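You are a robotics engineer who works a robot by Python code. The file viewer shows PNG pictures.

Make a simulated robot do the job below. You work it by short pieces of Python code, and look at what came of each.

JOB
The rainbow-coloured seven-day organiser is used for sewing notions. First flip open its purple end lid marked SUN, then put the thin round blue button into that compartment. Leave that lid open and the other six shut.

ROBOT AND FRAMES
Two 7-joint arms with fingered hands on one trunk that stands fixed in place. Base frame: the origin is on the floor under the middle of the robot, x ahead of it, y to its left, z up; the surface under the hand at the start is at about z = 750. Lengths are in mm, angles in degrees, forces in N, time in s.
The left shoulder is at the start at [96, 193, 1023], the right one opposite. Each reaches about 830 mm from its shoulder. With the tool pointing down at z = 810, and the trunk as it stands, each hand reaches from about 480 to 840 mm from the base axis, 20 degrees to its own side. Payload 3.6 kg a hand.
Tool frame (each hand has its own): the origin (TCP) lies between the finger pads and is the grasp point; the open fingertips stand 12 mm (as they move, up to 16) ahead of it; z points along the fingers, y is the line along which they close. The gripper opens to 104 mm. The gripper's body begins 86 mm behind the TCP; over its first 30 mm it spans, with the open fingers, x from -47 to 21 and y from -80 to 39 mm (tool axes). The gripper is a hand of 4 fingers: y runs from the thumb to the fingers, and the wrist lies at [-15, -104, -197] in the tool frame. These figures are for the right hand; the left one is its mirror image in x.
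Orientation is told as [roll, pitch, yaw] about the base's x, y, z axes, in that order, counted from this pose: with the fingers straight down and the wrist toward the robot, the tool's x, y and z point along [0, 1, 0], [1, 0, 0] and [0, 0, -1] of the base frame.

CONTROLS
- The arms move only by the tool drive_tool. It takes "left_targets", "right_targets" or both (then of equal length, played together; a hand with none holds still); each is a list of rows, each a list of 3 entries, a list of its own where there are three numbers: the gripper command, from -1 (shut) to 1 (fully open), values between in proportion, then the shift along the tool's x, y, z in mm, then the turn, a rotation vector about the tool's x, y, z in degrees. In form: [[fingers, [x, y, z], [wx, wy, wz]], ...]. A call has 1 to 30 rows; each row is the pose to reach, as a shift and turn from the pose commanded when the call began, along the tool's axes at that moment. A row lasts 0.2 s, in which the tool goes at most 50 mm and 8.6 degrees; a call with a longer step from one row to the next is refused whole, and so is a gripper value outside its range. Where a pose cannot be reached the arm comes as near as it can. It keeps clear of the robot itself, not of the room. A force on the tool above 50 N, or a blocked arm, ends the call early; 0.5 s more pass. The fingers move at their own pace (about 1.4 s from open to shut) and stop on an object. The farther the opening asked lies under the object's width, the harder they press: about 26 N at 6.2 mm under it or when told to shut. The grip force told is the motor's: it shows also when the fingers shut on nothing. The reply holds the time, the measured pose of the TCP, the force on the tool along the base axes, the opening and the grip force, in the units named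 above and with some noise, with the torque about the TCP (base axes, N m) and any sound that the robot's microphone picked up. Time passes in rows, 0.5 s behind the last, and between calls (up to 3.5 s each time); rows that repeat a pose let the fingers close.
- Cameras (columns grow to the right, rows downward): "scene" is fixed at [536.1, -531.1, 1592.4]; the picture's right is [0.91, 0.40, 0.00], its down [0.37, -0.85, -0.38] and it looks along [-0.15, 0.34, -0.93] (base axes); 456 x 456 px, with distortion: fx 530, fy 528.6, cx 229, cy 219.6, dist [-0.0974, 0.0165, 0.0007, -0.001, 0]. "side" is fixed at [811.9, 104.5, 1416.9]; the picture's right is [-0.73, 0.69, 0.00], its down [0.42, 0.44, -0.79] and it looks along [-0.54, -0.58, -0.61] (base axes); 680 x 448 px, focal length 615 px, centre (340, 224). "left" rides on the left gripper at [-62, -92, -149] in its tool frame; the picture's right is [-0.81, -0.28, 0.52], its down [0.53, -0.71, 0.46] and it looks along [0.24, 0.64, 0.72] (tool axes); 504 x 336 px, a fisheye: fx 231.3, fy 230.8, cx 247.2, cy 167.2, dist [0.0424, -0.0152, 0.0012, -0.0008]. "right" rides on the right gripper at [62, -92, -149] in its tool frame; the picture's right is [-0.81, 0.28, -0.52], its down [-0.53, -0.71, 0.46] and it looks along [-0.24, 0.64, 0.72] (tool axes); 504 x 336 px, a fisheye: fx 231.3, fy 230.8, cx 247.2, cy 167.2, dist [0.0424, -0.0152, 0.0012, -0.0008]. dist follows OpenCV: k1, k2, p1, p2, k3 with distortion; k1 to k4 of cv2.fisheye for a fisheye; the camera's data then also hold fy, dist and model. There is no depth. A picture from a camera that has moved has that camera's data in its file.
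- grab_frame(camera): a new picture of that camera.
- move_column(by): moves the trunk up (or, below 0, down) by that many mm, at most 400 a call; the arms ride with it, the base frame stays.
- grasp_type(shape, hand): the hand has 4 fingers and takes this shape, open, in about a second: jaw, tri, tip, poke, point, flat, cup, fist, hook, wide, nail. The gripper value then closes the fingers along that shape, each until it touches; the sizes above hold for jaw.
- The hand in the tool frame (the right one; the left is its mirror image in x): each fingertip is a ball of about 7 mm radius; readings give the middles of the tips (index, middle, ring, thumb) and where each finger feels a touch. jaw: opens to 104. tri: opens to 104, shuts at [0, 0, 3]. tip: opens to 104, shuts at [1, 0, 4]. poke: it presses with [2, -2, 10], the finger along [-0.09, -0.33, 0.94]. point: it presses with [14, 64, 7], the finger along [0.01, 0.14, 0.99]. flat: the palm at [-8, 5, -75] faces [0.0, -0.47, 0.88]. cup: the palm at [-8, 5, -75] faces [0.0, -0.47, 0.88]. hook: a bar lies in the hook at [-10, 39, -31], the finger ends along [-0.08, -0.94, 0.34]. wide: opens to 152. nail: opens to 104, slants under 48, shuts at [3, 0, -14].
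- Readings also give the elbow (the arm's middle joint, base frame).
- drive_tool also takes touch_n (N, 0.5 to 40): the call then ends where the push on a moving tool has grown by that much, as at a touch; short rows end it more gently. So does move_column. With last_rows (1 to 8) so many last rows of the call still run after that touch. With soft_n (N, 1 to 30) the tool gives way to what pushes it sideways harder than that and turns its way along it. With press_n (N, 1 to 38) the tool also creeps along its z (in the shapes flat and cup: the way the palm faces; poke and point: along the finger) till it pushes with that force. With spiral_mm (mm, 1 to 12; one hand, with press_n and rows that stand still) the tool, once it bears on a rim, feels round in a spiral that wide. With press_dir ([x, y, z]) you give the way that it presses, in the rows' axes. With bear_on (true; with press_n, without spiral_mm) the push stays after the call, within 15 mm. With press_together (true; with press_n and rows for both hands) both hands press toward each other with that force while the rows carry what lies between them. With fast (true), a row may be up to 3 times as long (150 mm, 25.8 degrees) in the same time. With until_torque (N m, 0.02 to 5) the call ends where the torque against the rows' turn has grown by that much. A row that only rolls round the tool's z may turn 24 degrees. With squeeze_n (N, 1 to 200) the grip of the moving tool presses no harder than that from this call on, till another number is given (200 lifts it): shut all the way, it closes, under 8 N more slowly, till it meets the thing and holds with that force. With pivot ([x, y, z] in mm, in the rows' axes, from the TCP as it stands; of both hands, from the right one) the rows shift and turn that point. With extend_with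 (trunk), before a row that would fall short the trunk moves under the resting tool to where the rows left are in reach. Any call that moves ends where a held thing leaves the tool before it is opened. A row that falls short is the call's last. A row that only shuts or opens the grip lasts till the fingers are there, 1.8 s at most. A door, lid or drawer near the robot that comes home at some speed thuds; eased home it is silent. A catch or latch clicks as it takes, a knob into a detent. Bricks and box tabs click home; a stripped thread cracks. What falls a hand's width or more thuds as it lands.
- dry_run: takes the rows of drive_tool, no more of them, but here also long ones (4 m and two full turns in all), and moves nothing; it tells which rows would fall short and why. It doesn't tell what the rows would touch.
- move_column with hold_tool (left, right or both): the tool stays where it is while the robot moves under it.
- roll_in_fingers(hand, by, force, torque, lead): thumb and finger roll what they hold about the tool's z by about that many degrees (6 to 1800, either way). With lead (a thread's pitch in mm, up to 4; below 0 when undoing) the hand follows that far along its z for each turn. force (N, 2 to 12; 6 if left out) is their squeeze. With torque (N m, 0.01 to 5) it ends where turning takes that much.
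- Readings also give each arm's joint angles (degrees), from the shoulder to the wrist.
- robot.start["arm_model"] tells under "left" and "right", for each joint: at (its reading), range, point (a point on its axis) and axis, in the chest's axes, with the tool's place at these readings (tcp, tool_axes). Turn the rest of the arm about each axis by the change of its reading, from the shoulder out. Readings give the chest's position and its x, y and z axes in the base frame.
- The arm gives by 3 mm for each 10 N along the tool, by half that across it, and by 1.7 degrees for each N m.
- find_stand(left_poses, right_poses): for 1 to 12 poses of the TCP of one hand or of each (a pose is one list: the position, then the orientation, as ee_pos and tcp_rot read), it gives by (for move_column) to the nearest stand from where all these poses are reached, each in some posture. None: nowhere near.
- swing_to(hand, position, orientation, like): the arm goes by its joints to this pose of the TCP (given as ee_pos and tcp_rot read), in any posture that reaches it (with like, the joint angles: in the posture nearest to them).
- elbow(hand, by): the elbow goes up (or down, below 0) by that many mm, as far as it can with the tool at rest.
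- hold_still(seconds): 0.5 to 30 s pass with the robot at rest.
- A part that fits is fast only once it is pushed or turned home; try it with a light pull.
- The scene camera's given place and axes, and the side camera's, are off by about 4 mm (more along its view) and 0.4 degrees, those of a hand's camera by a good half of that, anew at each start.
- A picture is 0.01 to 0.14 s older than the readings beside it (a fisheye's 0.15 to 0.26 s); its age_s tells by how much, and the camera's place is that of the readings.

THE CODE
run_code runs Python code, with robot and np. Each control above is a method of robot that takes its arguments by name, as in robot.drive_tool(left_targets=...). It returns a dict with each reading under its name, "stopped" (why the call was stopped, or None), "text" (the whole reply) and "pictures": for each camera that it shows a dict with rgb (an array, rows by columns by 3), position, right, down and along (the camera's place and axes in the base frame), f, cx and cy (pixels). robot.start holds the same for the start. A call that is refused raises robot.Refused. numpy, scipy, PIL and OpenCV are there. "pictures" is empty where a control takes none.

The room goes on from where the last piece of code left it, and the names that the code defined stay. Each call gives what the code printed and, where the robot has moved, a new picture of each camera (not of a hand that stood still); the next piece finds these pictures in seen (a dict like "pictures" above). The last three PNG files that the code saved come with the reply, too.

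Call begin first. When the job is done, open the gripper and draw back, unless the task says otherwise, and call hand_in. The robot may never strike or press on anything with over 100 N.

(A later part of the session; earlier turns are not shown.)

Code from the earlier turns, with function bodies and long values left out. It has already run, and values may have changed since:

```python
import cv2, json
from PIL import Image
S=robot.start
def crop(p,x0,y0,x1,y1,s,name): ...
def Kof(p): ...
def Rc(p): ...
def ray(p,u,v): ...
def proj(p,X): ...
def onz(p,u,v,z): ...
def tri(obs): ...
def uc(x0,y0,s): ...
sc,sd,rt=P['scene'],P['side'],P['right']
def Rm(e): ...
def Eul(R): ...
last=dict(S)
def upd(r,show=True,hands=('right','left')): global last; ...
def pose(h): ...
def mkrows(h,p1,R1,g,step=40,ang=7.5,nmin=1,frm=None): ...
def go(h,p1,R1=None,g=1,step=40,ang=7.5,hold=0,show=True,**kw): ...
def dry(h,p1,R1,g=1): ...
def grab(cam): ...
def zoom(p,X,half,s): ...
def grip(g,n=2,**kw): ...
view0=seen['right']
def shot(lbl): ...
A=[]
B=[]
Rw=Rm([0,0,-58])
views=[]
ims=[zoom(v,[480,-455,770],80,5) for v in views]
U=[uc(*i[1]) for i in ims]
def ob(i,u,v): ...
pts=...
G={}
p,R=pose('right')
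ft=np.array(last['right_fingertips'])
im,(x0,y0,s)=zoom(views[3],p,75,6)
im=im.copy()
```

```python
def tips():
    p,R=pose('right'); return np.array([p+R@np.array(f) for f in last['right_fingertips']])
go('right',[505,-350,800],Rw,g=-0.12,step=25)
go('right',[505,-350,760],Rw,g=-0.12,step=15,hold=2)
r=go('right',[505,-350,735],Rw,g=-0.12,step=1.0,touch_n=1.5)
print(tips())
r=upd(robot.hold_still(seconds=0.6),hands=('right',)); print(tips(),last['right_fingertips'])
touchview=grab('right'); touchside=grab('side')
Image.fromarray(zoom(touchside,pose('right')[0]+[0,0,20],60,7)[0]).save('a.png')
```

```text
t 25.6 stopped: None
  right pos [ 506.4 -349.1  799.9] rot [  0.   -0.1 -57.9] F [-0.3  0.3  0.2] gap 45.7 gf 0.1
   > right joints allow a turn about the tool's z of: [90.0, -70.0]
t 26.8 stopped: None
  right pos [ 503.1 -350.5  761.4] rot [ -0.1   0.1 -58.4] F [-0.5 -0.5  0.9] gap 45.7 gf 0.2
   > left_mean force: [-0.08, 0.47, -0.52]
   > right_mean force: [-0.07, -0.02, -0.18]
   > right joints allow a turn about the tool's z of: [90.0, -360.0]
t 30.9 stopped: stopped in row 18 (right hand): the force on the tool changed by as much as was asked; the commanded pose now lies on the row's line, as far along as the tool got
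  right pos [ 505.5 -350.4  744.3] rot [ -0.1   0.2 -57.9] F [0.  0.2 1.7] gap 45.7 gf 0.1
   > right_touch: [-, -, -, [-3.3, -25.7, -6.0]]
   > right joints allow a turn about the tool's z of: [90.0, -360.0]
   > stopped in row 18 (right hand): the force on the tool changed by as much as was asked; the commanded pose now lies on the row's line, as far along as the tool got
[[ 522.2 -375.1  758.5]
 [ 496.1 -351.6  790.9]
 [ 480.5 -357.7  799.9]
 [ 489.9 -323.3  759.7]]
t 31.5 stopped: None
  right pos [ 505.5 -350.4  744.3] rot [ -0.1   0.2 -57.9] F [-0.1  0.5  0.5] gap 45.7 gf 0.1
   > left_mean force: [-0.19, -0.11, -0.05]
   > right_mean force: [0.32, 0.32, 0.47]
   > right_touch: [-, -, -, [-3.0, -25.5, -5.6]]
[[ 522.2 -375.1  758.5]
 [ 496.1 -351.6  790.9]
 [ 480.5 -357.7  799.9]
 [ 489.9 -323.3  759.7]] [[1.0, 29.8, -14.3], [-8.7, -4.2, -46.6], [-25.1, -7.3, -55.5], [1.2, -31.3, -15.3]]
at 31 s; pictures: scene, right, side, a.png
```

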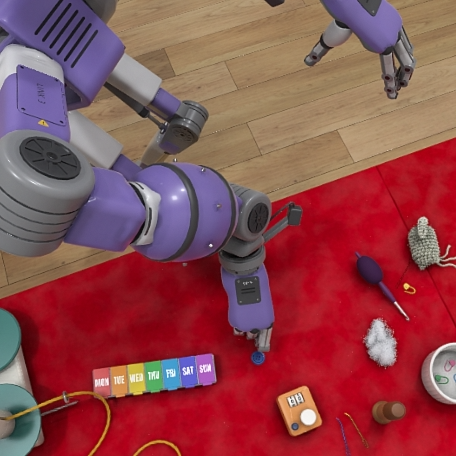

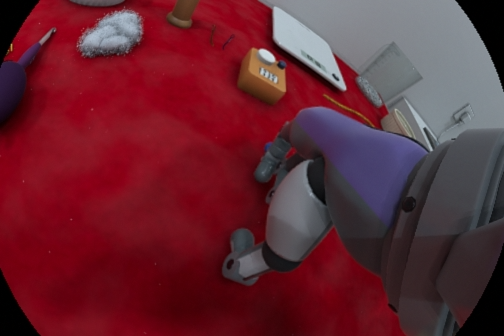

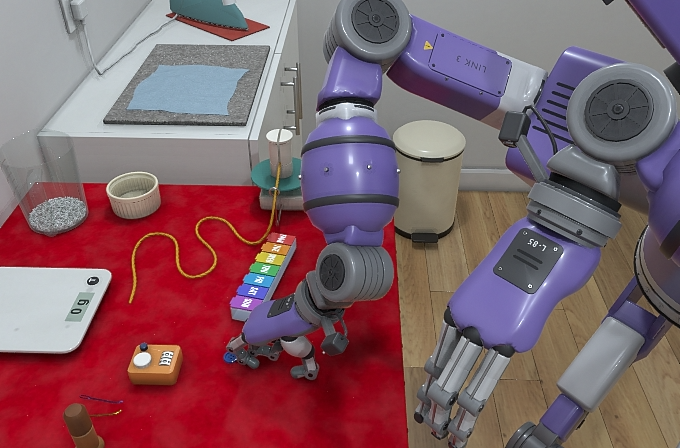

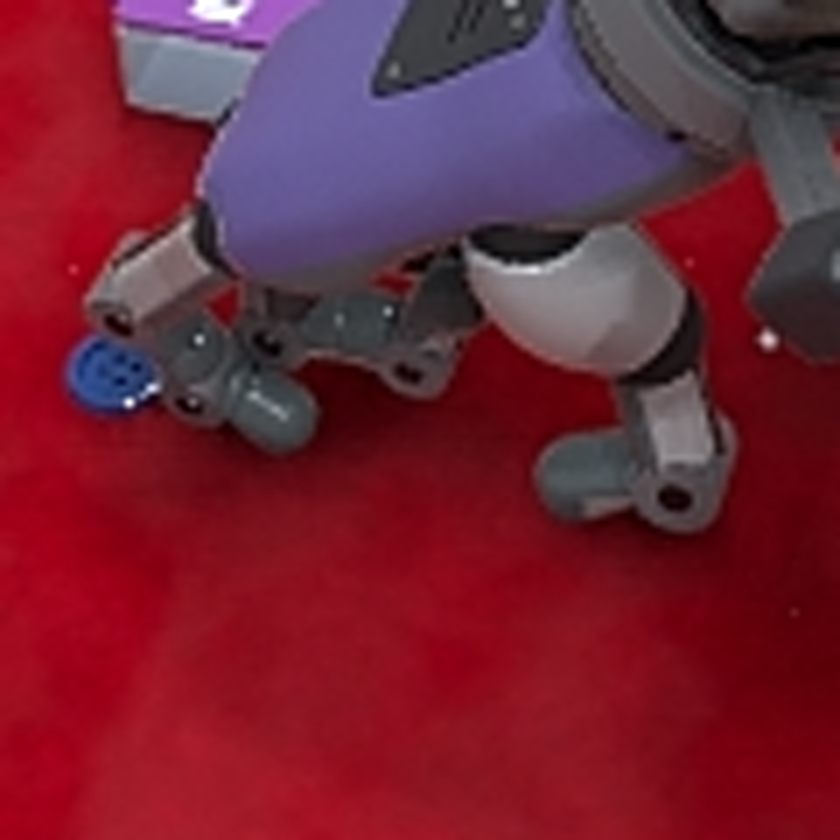

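```python
p,R=pose('right')
_,info=zoom(touchside,p+[0,0,20],60,7); uu=uc(*info)
def on_tool_plane(pic,u,v,x,p,R):
    o,d=ray(pic,u,v); ol=R.T@(o-p); dl=R.T@d; return ol+dl*(x-ol[0])/dl[0]
for n,(u,v,x) in dict(tip=(285,418,1),dip=(190,402,9),pip=(120,320,10),ttip=(572,472,1),tip_j=(675,497,10)).items():
    print(n,on_tool_plane(touchside,*uu(u,v),x,p,R))
th=np.radians(32.4); av=np.array([np.cos(th),np.sin(th),0]); tv=np.array([np.sin(th),-np.cos(th),0]); zv=np.array([0,0,1.])
O=np.array([461.05,-440.65,0])
def W(a_,t_,z_): return O+a_*av+t_*tv+z_*zv
def L(X): X=np.array(X)-O; return np.stack([X@av,X@tv,X@zv],-1)
for k in G: print(k,L(G[k]))
IDX=np.array([1.0,29.8,-14.3])
Rf=Rm([0,28,-57.6])
def tcp_for(X,R,off): return np.array(X)-R@off
go('right',[505,-350,830],Rw,g=-0.12,step=20)
dry('right',tcp_for(W(0,62,766),Rf,IDX),Rf)
go('right',tcp_for(W(0,62,820),Rf,IDX),Rf,g=-0.12,step=25,ang=5,hold=2)
go('right',tcp_for(W(0,62,785),Rf,IDX),Rf,g=-0.12,step=10,hold=2)
print(L(tips()))
```

```text
tip [  1.   28.3 -13.2]
dip [  9.   43.7 -22.6]
pip [ 10.   55.2 -44. ]
ttip [  1.  -30.3 -15.1]
tip_j [ 10.  -53.9 -25.9]
hinge_out [ 11.7   0.  777.7]
hinge_in [-11.7  -0.  778.3]
front_out [ 11.6  40.1 777.6]
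front_in [-12.5  40.5 778.4]
tab_out [  6.3  44.5 777.9]
tab_in [ -7.   45.3 777.8]
button [ 80.5  13.7 754.4]
bottom [ 13.    1.  754.2]
t 32.9 stopped: None
  right pos [ 503.7 -350.7  828.6] rot [  0.    0.2 -57.9] F [-0.1 -0.5  0.3] gap 45.7 gf 0.1
   > right joints allow a turn about the tool's z of: [90.0, -70.0]
every row is in reach
right fingertips at the last pose, as now bent (base frame): [[495.0, -492.0, 767.0], [478.0, -485.0, 812.0], [465.0, -495.0, 820.0], [466.0, -447.0, 796.0]]
t 34.8 stopped: None
  right pos [ 474.8 -464.5  821.2] rot [  0.3  27.9 -57.7] F [ 0.6 -0.5  0.5] gap 45.7 gf 0.1
   > left_mean force: [0.02, 0.03, 0.26]
   > right_mean force: [0.02, -0.02, -0.15]
   > right joints allow a turn about the tool's z of: [90.0, -120.0]
t 36.1 stopped: None
  right pos [ 475.5 -465.3  787.4] rot [ -0.4  28.  -57.5] F [ 0.6 -0.5 -0.3] gap 45.7 gf 0.0
   > left_mean force: [-0.16, 0.33, -0.39]
   > right_mean force: [0.13, -0.32, -0.21]
   > right joints allow a turn about the tool's z of: [90.0, -120.0]
[[  0.1  61.6 786. ]
 [ -9.4  46.8 830.6]
 [-25.7  48.3 840. ]
 [  0.3   8.1 815.6]]
at 36 s; pictures: scene, right, side
```

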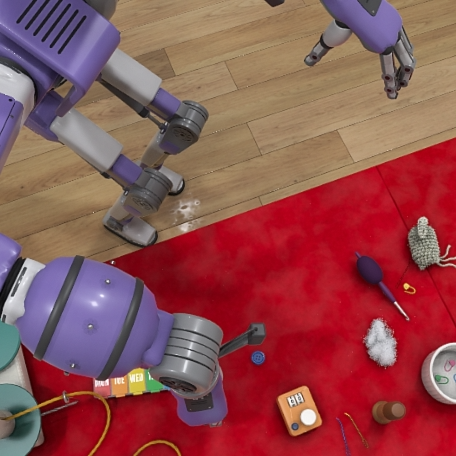

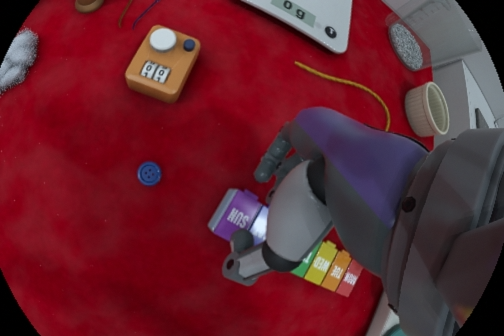

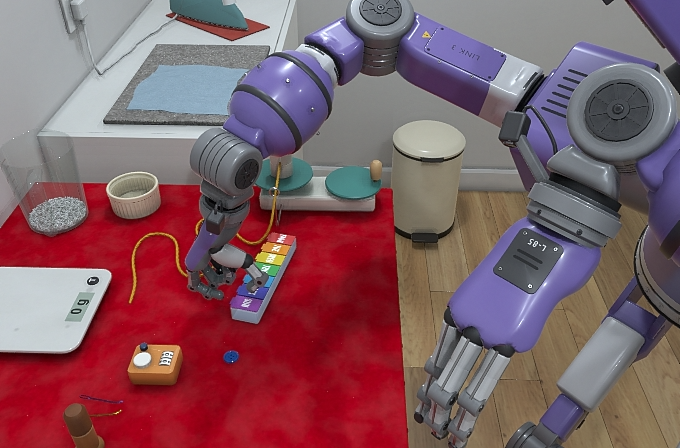

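```python
def look(X=None,name='a.png',hs=45,hr=55):
    X=W(0,30,775) if X is None else X
    global vr,vs,ir,isd
    vr=grab('right'); vs=grab('side')
    i1,ir=zoom(vr,X,hr,800/(2*hr)); i2,isd=zoom(vs,X,hs,800/(2*hs))
    Image.fromarray(np.hstack([i1,i2])).save(name)
def idx(a_,t_,z_,R=None,step=2,hold=2,g=-0.12,**kw):
    R=Rf if R is None else R
    r=go('right',tcp_for(W(a_,t_,z_),R,IDX),R,g=g,step=step,hold=hold,**kw); print('   tips',L(tips())[[0,3]].tolist() and L(tips())[0],L(tips())[3]); return r
idx(0,60,765,step=3,touch_n=2)
idx(0,53,765,step=1.5,touch_n=2)
look()
```

```text
t 38.2 stopped: None
  right pos [ 477.  -465.3  767.3] rot [  0.1  27.9 -57.8] F [0.4 0.9 0. ] gap 45.7 gf 0.0
   > left_mean force: [-0.32, 0.02, 0.08]
   > right_mean force: [-0.25, -0.21, -0.04]
   > right joints allow a turn about the tool's z of: [90.0, -120.0]
   tips [  1.1  62.4 766. ] [  1.5   8.9 795.5]
t 40.2 stopped: None
  right pos [ 470.9 -457.9  765.4] rot [  0.2  27.9 -57.8] F [ 0.3 -0.9 -0.5] gap 45.7 gf 0.1
   > left_mean force: [0.41, -0.25, -0.42]
   > right_mean force: [-0.07, 0.19, -0.16]
   > right joints allow a turn about the tool's z of: [100.0, -120.0]
   tips [ -0.1  52.9 764.1] [  0.3  -0.7 793.6]
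at 40 s; pictures: scene, right, side, a.png
```

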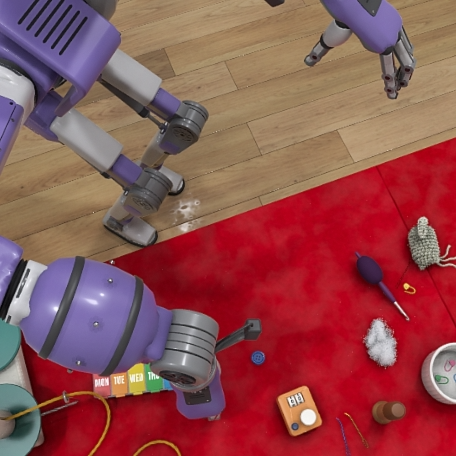

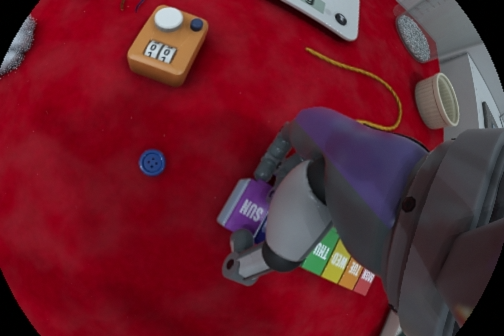

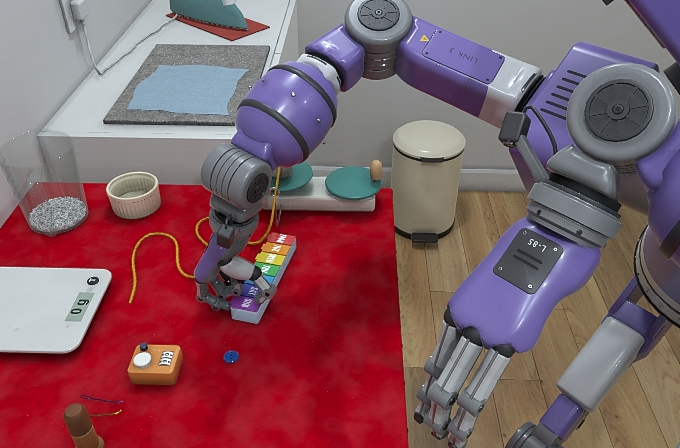

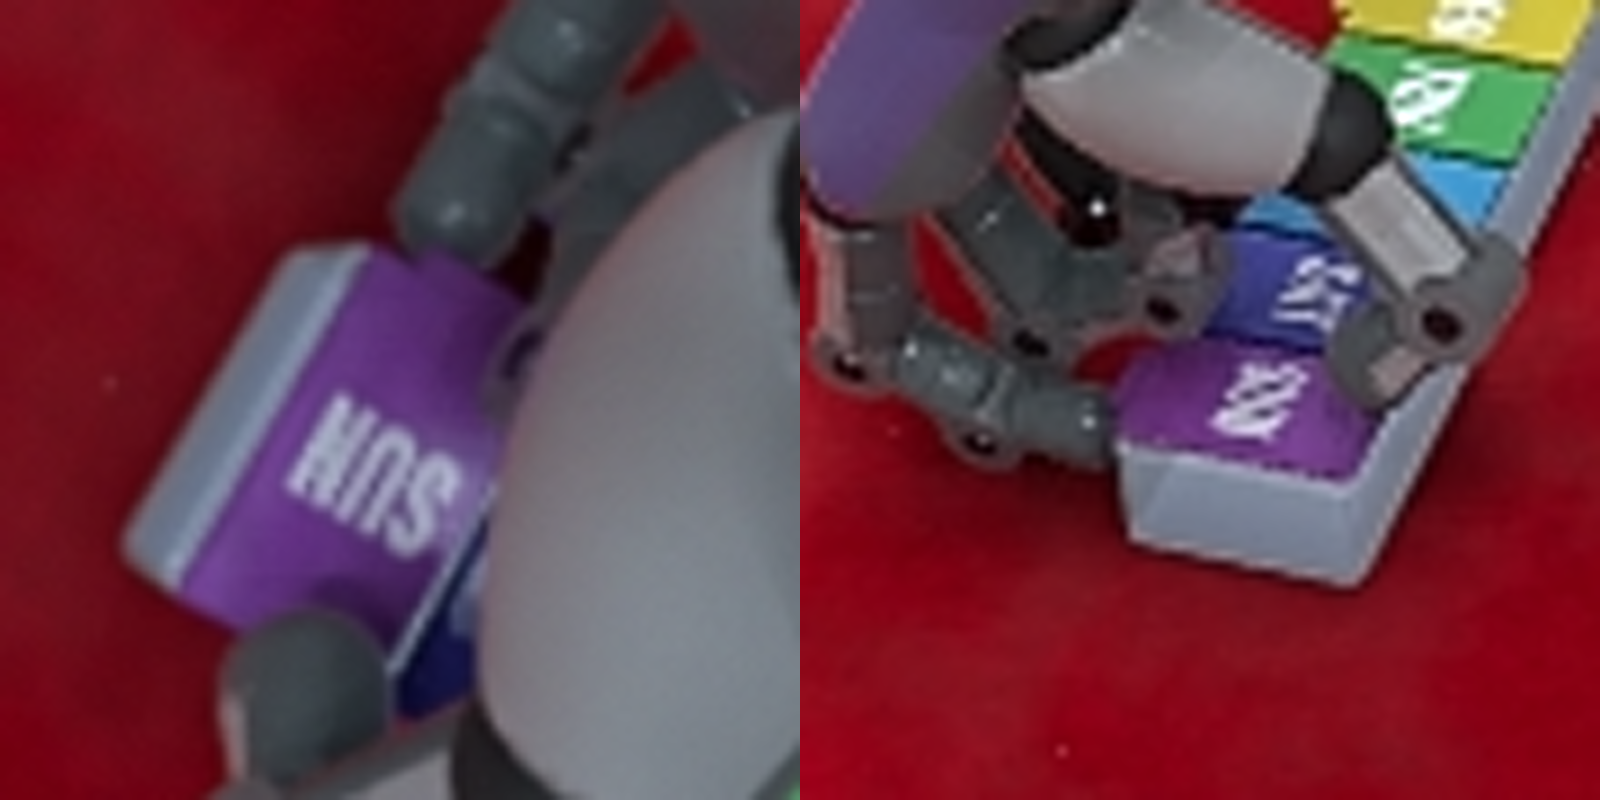

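```python
def rel(da,dt,dz,n=1,hold=2,g=-0.12,show=False,**kw):
    p,R=pose('right'); d=R.T@(da*av+dt*tv+dz*zv)
    rows=[[float(g),(d*(i+1)/n).tolist(),[0,0,0]] for i in range(n)]; rows+=[rows[-1]]*hold
    r=upd(robot.drive_tool(right_targets=rows,**kw),show,('right',))
    mf=r.get('right_mean force',r['right_wrist_force']); mf=np.array(mf)
    snd=[l for l in r['text'].split('\n') if 'sound' in l.lower() or 'heard' in l.lower() or 'click' in l.lower() or 'thud' in l.lower()]
    print('idx',L(tips())[0],'F(a,t,z)',np.round([mf@av,mf@tv,mf[2]],2).tolist(),'touch',r.get('right_touch'),r['stopped'] or '',snd or '')
    return r
for i in range(6):
    r=rel(0,-1,0)
    if r.get('right_touch') is not None or L(tips())[0][1]<47.3: break
look()
```

```text
idx [ -0.6  52.  764.2] F(a,t,z) [0.14, -0.01, 0.18] touch None  
idx [ -0.5  50.5 764.6] F(a,t,z) [-0.27, -0.13, -0.15] touch None  
idx [ -0.8  49.7 763.8] F(a,t,z) [-0.04, -0.03, 0.18] touch None  
idx [  0.2  48.  764.4] F(a,t,z) [0.03, 0.37, -0.06] touch None  
idx [ -0.1  48.2 763.8] F(a,t,z) [0.08, 0.27, -0.4] touch None  
idx [ -1.6  44.6 763.7] F(a,t,z) [-0.04, 0.19, -0.32] touch None
at 44 s; pictures: scene, right, side, a.png
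```

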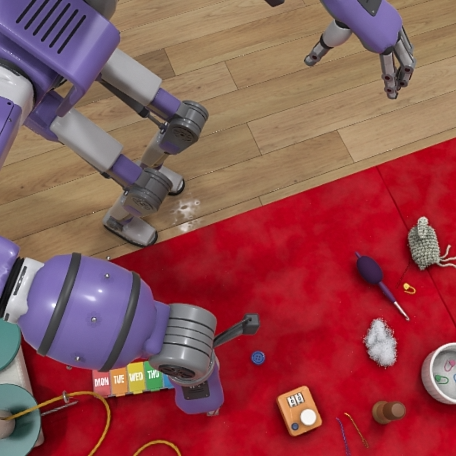

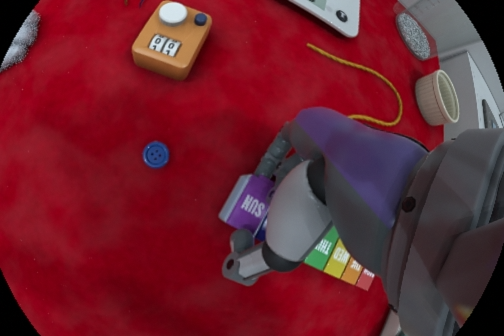

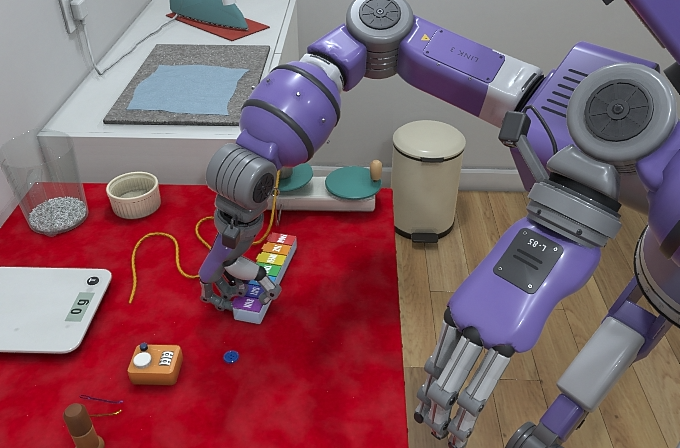

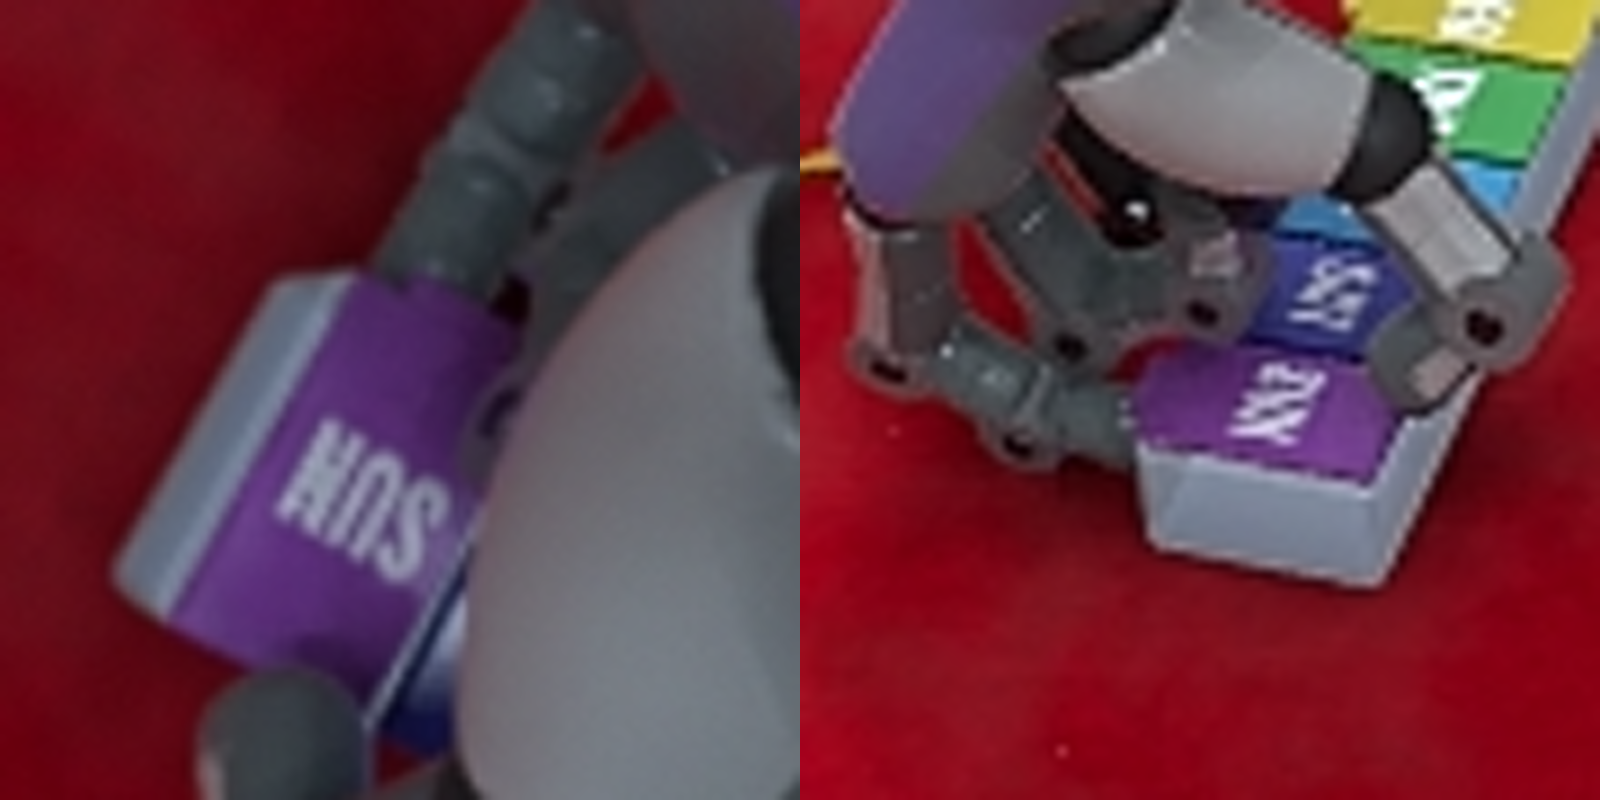

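```python
for i in range(5):
    r=rel(0,0,1.6,hold=3)
look()
```

```text
idx [ -0.9  46.  766. ] F(a,t,z) [-0.01, -0.08, -0.14] touch None  
idx [ -1.2  46.  766.8] F(a,t,z) [-0.02, -0.21, -0.12] touch None  
idx [ -1.   46.3 768.4] F(a,t,z) [0.1, -0.16, -0.26] touch None  
idx [ -0.4  47.3 770.8] F(a,t,z) [-0.1, 0.05, -0.18] touch None  
idx [ -1.2  46.2 771.6] F(a,t,z) [-0.21, 0.16, -0.29] touch None
at 49 s; pictures: scene, right, side, a.png
```

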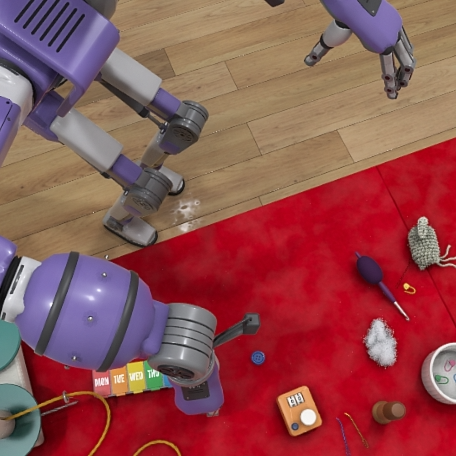

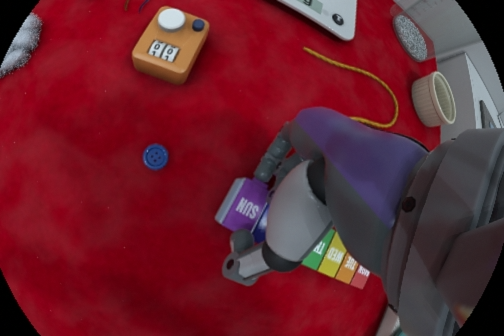

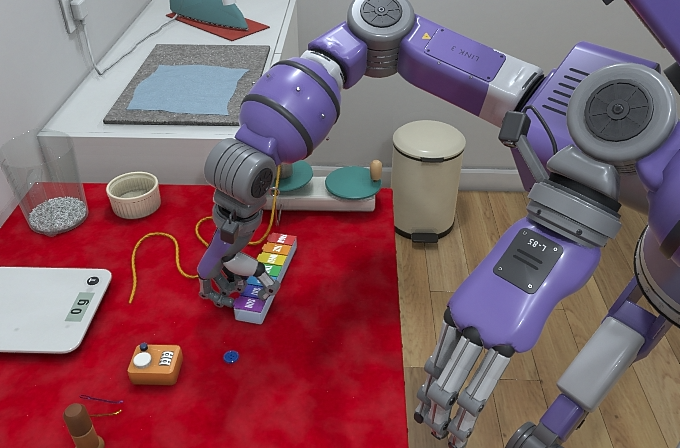

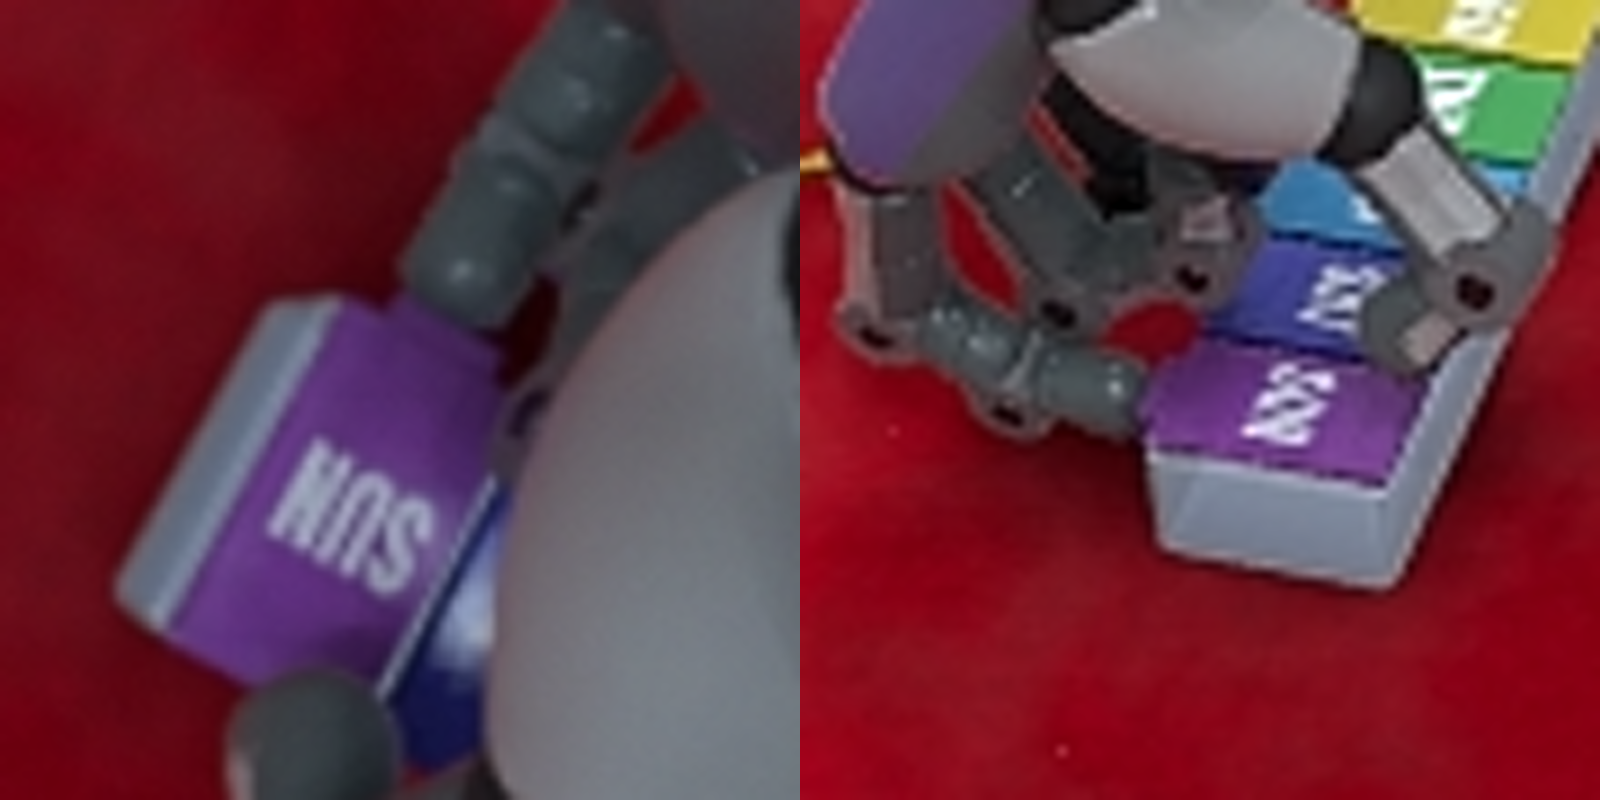

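```python
p,R=pose('right'); uu=uc(*isd)
for n,(u,v,x) in dict(tip=(1115,395,1),dip=(1007,413,9),pip=(870,332,10),mdip=(1190,277,-2),mpip=(1060,313,-2),tip_j=(1475,290,10)).items():
    print(n,on_tool_plane(vs,*uu(u-800,v),x,p,R))
rel(0,12,0,n=4,hold=0); rel(0,0,45,n=4,hold=0)
go('right',[450,-485,820],Rw,g=-0.12,step=20,ang=5,hold=3)
def ortho(pic,z,ar=(-80,40),tr=(-25,70),s=8,grid=10):
    aa,tt=np.meshgrid(np.arange(ar[0],ar[1],1/s),np.arange(tr[0],tr[1],1/s))
    X=O+aa[...,None]*av+tt[...,None]*tv+z*zv
    uv=proj(pic,X.reshape(-1,3)).reshape(aa.shape+(2,)).astype(np.float32)
    im=cv2.remap(pic['rgb'],uv[...,0],uv[...,1],cv2.INTER_CUBIC)
    if grid:
        for a_ in range(int(np.ceil(ar[0]/grid))*grid,ar[1],grid):
            for t_ in range(int(np.ceil(tr[0]/grid))*grid,tr[1],grid):
                c_=(int((a_-ar[0])*s),int((t_-tr[0])*s)); cv2.drawMarker(im,c_,(0,255,0) if (a_ or t_) else (255,255,0),cv2.MARKER_CROSS,7,1)
            cv2.putText(im,str(a_),(int((a_-ar[0])*s)-10,12),0,0.45,(255,255,255),1)
        for t_ in range(int(np.ceil(tr[0]/grid))*grid,tr[1],grid): cv2.putText(im,str(t_),(2,int((t_-tr[0])*s)+4),0,0.45,(255,255,255),1)
    return im
v5=grab('right')
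Image.fromarray(np.hstack([ortho(views[1],777.8,ar=(-70,30)),ortho(v5,777.8,ar=(-70,30))])).save('a.png')
s5=grab('scene')
Image.fromarray(np.vstack([ortho(sc,772,ar=(-190,40),tr=(-25,65),s=5),ortho(s5,772,ar=(-190,40),tr=(-25,65),s=5)])).save('b.png')
```

```text
tip [  1.   29.2 -14.5]
dip [  9.   43.4 -21.5]
pip [ 10.   56.3 -44.3]
mdip [ -2.    2.9 -31.9]
mpip [ -2.   31.1 -31. ]
tip_j [ 10.  -55.6 -25.1]
idx [ -1.2  57.8 770. ] F(a,t,z) [-0.8, 0.32, -0.3] touch None  
idx [  0.2  56.7 817.3] F(a,t,z) [-0.33, 0.15, 0.4] touch None  
t 53.2 stopped: None
  right pos [ 450.1 -487.2  821. ] rot [  0.    0.2 -57.8] F [ 0.   0.  -0.2] gap 46.0 gf 0.1
   > left_mean force: [0.1, 0.1, -0.01]
   > right_mean force: [-0.11, 0.12, 0.05]
   > right joints allow a turn about the tool's z of: [140.0, -40.0]
at 53 s; pictures: scene, right, side, a.png, b.png
```

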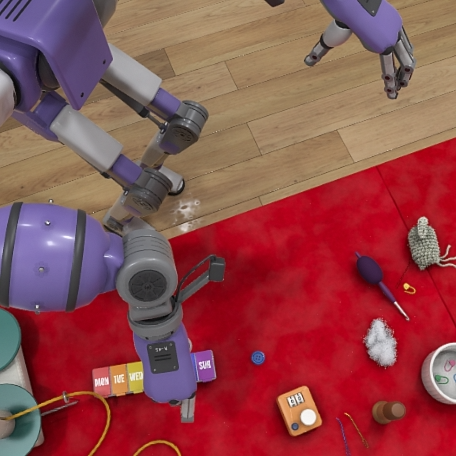

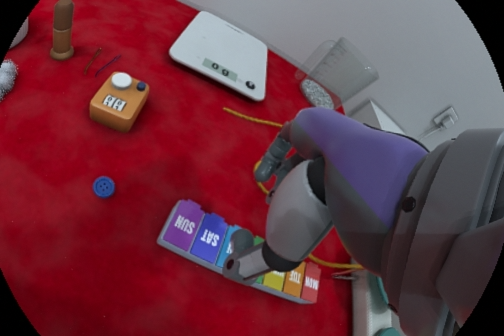

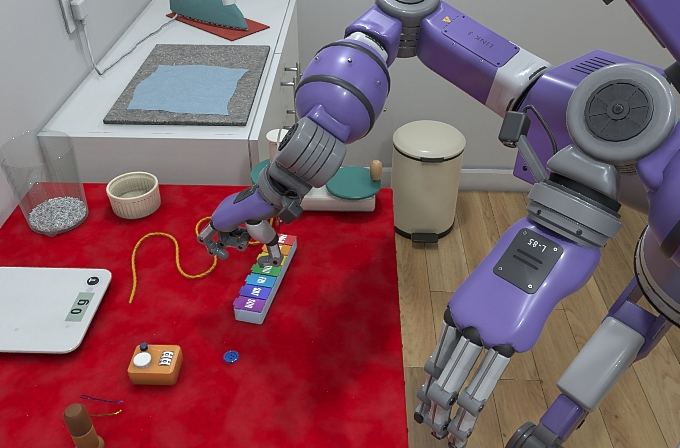

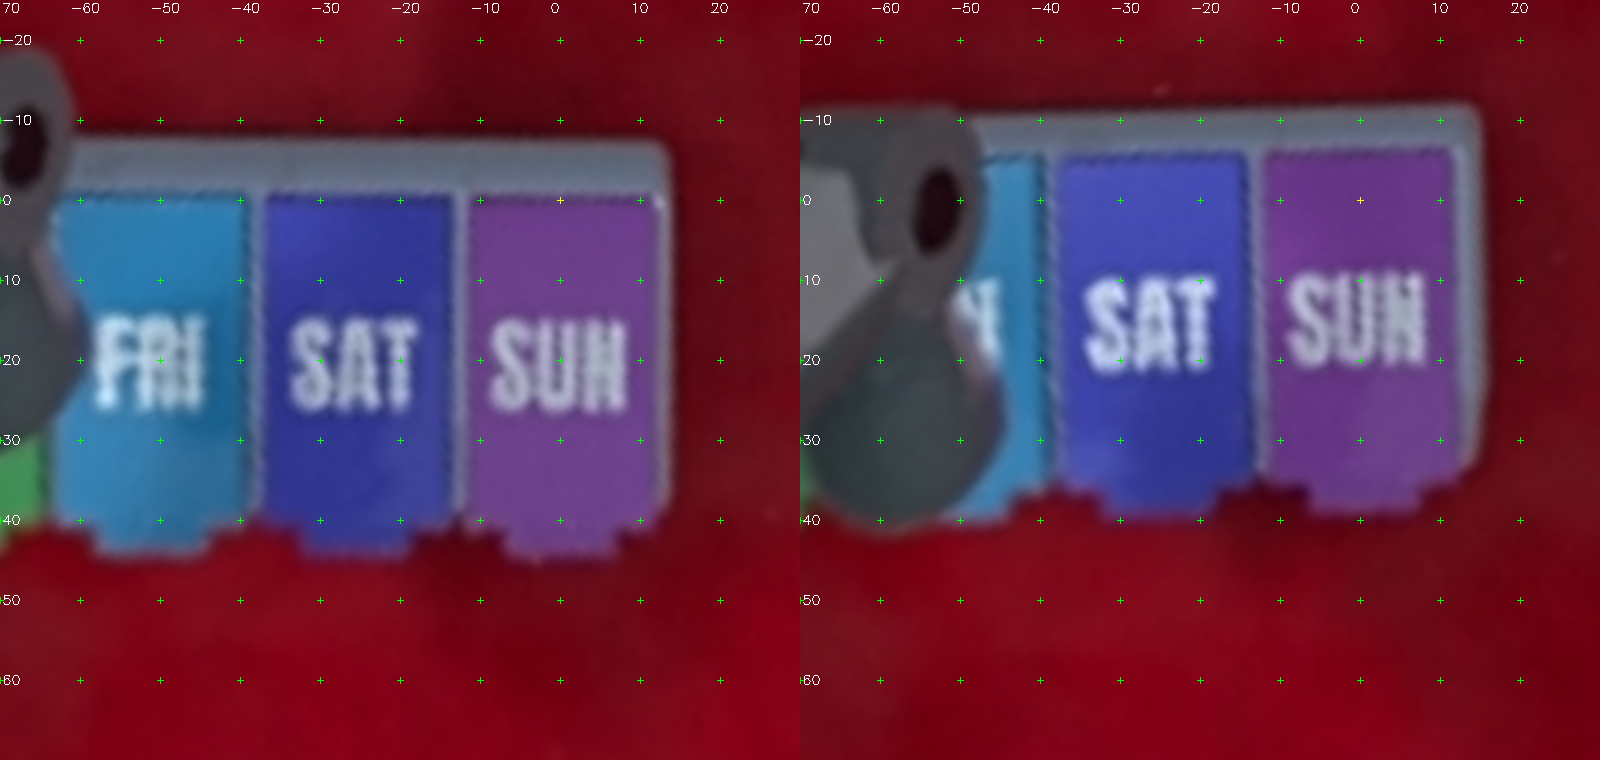

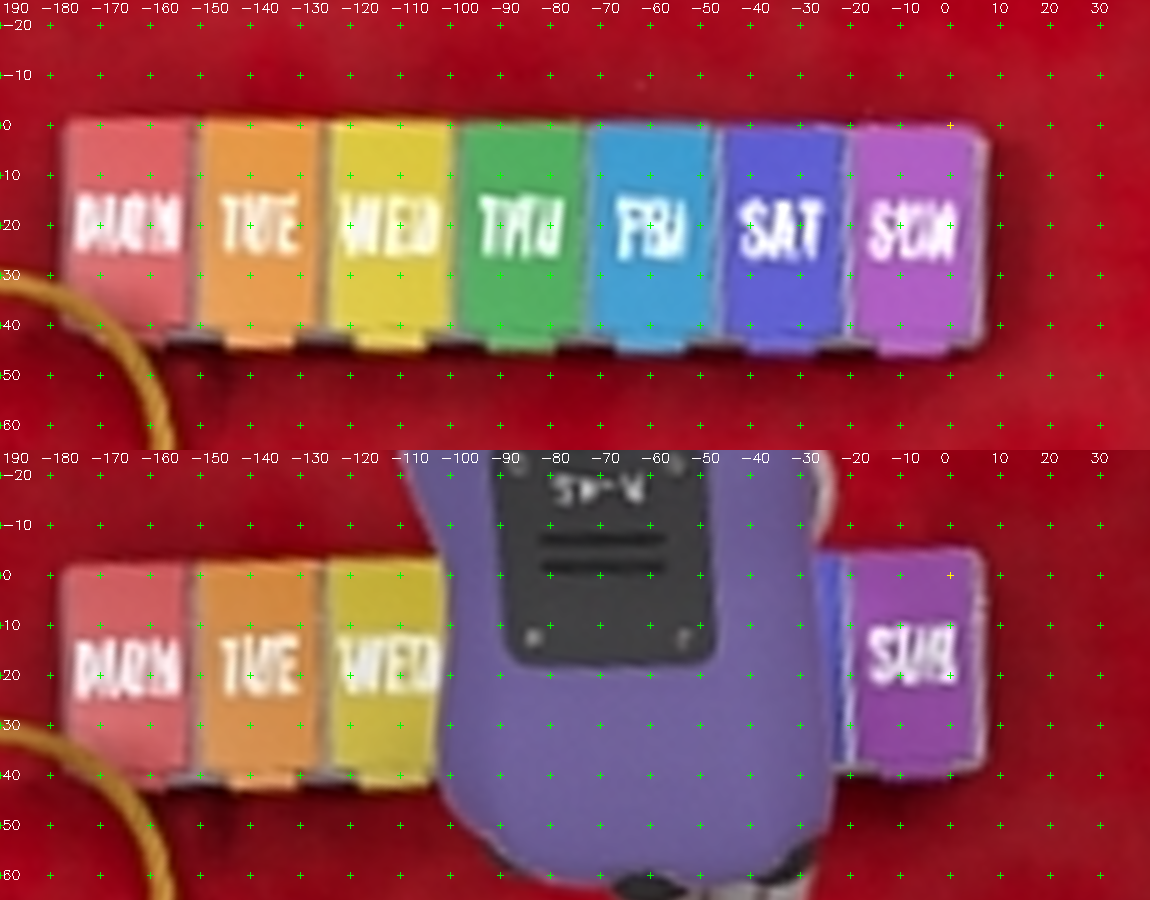

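```python
from scipy.optimize import least_squares
O0=O.copy(); th0=th
def setframe(da,dt,dth):
    global O,th,av,tv
    O=O+da*av+dt*tv; th=th+np.radians(dth); av=np.array([np.cos(th),np.sin(th),0]); tv=np.array([np.sin(th),-np.cos(th),0])
setframe(-0.1,-5.7,1.4)
gH=-0.24
grip(gH,3); ft=np.array(last['right_fingertips']); print(last['right_finger_gap'],ft)
def Rfor(d,e,roll=0):
    d=np.array(d,float); d/=np.linalg.norm(d); e=e/np.linalg.norm(e)
    s=least_squares(lambda x:Rm([roll,x[0],x[1]])@e-d,[20,0]); return Rm([roll,*s.x])
e=ft[0]-ft[3]; Ln=np.linalg.norm(e); print('len',Ln)
dt_,dz_=54-29,-19.5; da_=np.sqrt(Ln**2-dt_**2-dz_**2)
Rh=Rfor(da_*av+dt_*tv+dz_*zv,e); print(Eul(Rh),da_)
TH=ft[3].copy(); IX=ft[0].copy()
aT=-2.5-da_
print('thumb a',aT)
dry('right',tcp_for(W(aT,29,783),Rh,TH),Rh)
go('right',tcp_for(W(aT,29,835),Rh,TH),Rh,g=gH,step=20,ang=6,hold=1)
go('right',tcp_for(W(aT,29,805),Rh,TH),Rh,g=gH,step=10,hold=3)
print(L(tips()))
look(W(-15,30,780),hs=50,hr=65)
```

```text
38.7 [[  2.1  26.3 -14.4]
 [ -8.7  -4.2 -46.6]
 [-25.1  -7.3 -55.5]
 [  2.1 -27.8 -15.2]]
len 54.105914648954965
[ 0.  20.3  4.1] 43.8429013638468
thumb a -46.3429013638468
every row is in reach
right fingertips at the last pose, as now bent (base frame): [[487.0, -482.0, 762.0], [470.0, -494.0, 804.0], [471.0, -510.0, 812.0], [437.0, -485.0, 782.0]]
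t 57.2 stopped: None
  right pos [ 456.  -485.9  810.5] rot [-0.2 20.2  4.3] F [ 0.1 -0.5 -0.1] gap 38.7 gf 0.3
   > right joints allow a turn about the tool's z of: [170.0, -90.0]
t 58.5 stopped: None
  right pos [ 457.1 -487.1  779.9] rot [-0.1 20.4  3.8] F [-0.5  0.2 -0.7] gap 38.7 gf 0.0
   > left_mean force: [-0.13, -0.08, 0.14]
   > right_mean force: [-0.03, -0.18, 0.03]
   > right joints allow a turn about the tool's z of: [170.0, -90.0]
[[ -2.4  55.1 784.2]
 [-22.8  55.7 825.1]
 [-30.8  70.  834.5]
 [-46.1  29.9 803.8]]
at 59 s; pictures: scene, right, side, a.png
```

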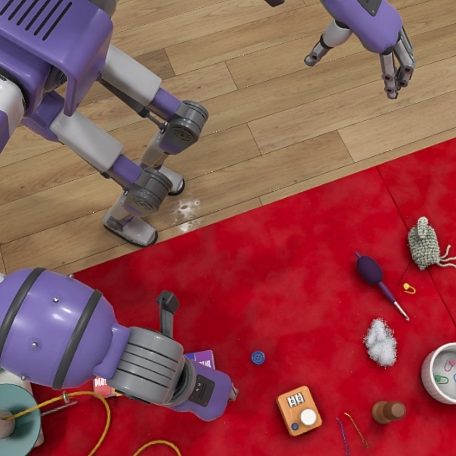

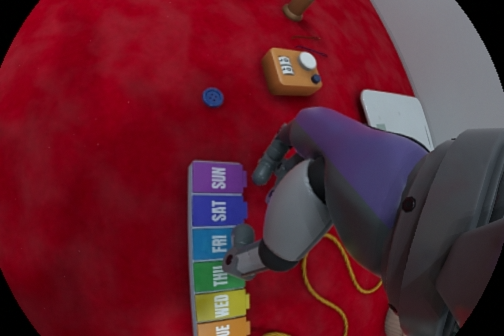

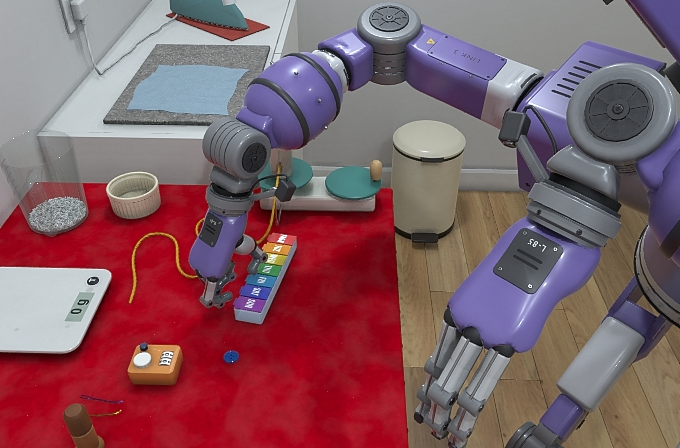

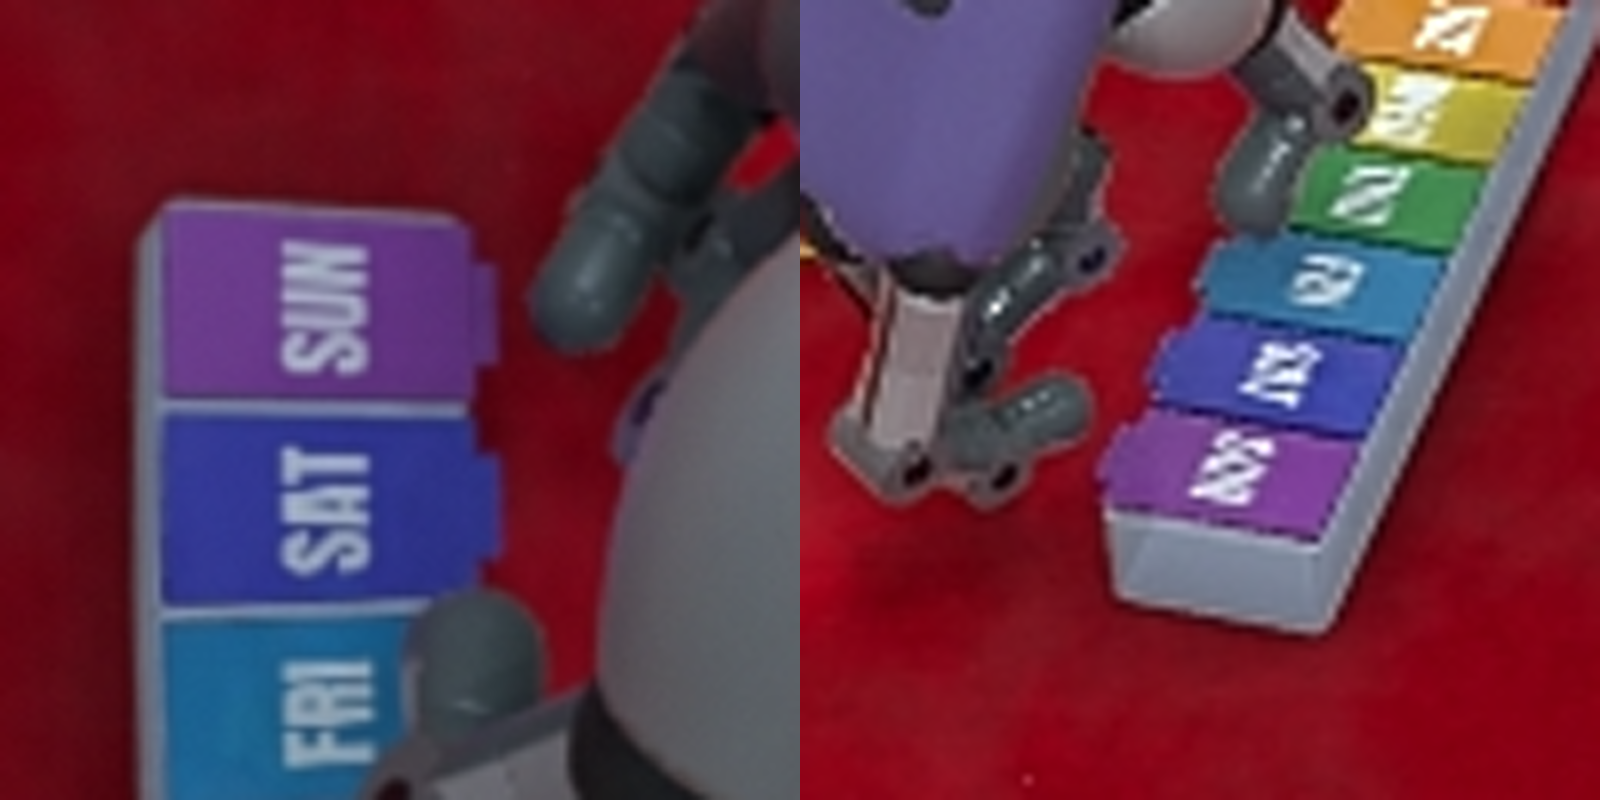

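```python
def rep(r):
    mf=np.array(r.get('right_mean force',r['right_wrist_force'])); T=L(tips())
    extra=[l for l in r['text'].split('\n') if l.split(':')[0] not in S and not l.startswith(('at ','left_mean','right_mean','right joints','right_touch'))]
    print('idx',T[0],'thumb',T[3],'F(a,t,z)',np.round([mf@av,mf@tv,mf[2]],2).tolist(),'touch',r.get('right_touch'),extra or '')
    return r
r=rep(go('right',tcp_for(W(aT,29,790),Rh,TH),Rh,g=gH,step=3,hold=2,show=False,touch_n=2))
r=rep(go('right',tcp_for(W(aT,29,778),Rh,TH),Rh,g=gH,step=0.6,show=False,touch_n=3))
r=rep(upd(robot.hold_still(seconds=0.6),False)); print(last['right_fingertips'])
look(W(-15,30,780),hs=50,hr=65)
```

```text
idx [ -2.5  53.  770.4] thumb [-46.4  28.2 789.9] F(a,t,z) [-0.14, 0.07, -0.18] touch None 
idx [ -1.6  52.7 764.2] thumb [-45.8  29.  783.8] F(a,t,z) [-0.67, 0.64, 1.0] touch [None, None, None, [-2.1, -21.3, -7.5]] ["stopped in row 14 (right hand): the force on the tool changed by as much as was asked; the commanded pose now lies on the row's line, as far along as the tool got"]
idx [ -1.3  53.6 763.2] thumb [-45.8  28.9 783.7] F(a,t,z) [-0.06, -0.12, 1.07] touch None 
[[1.4, 27.3, -13.8], [-8.7, -4.2, -46.6], [-25.1, -7.3, -55.5], [0.8, -27.5, -15.1]]
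at 64 s; pictures: scene, right, side, a.png
```

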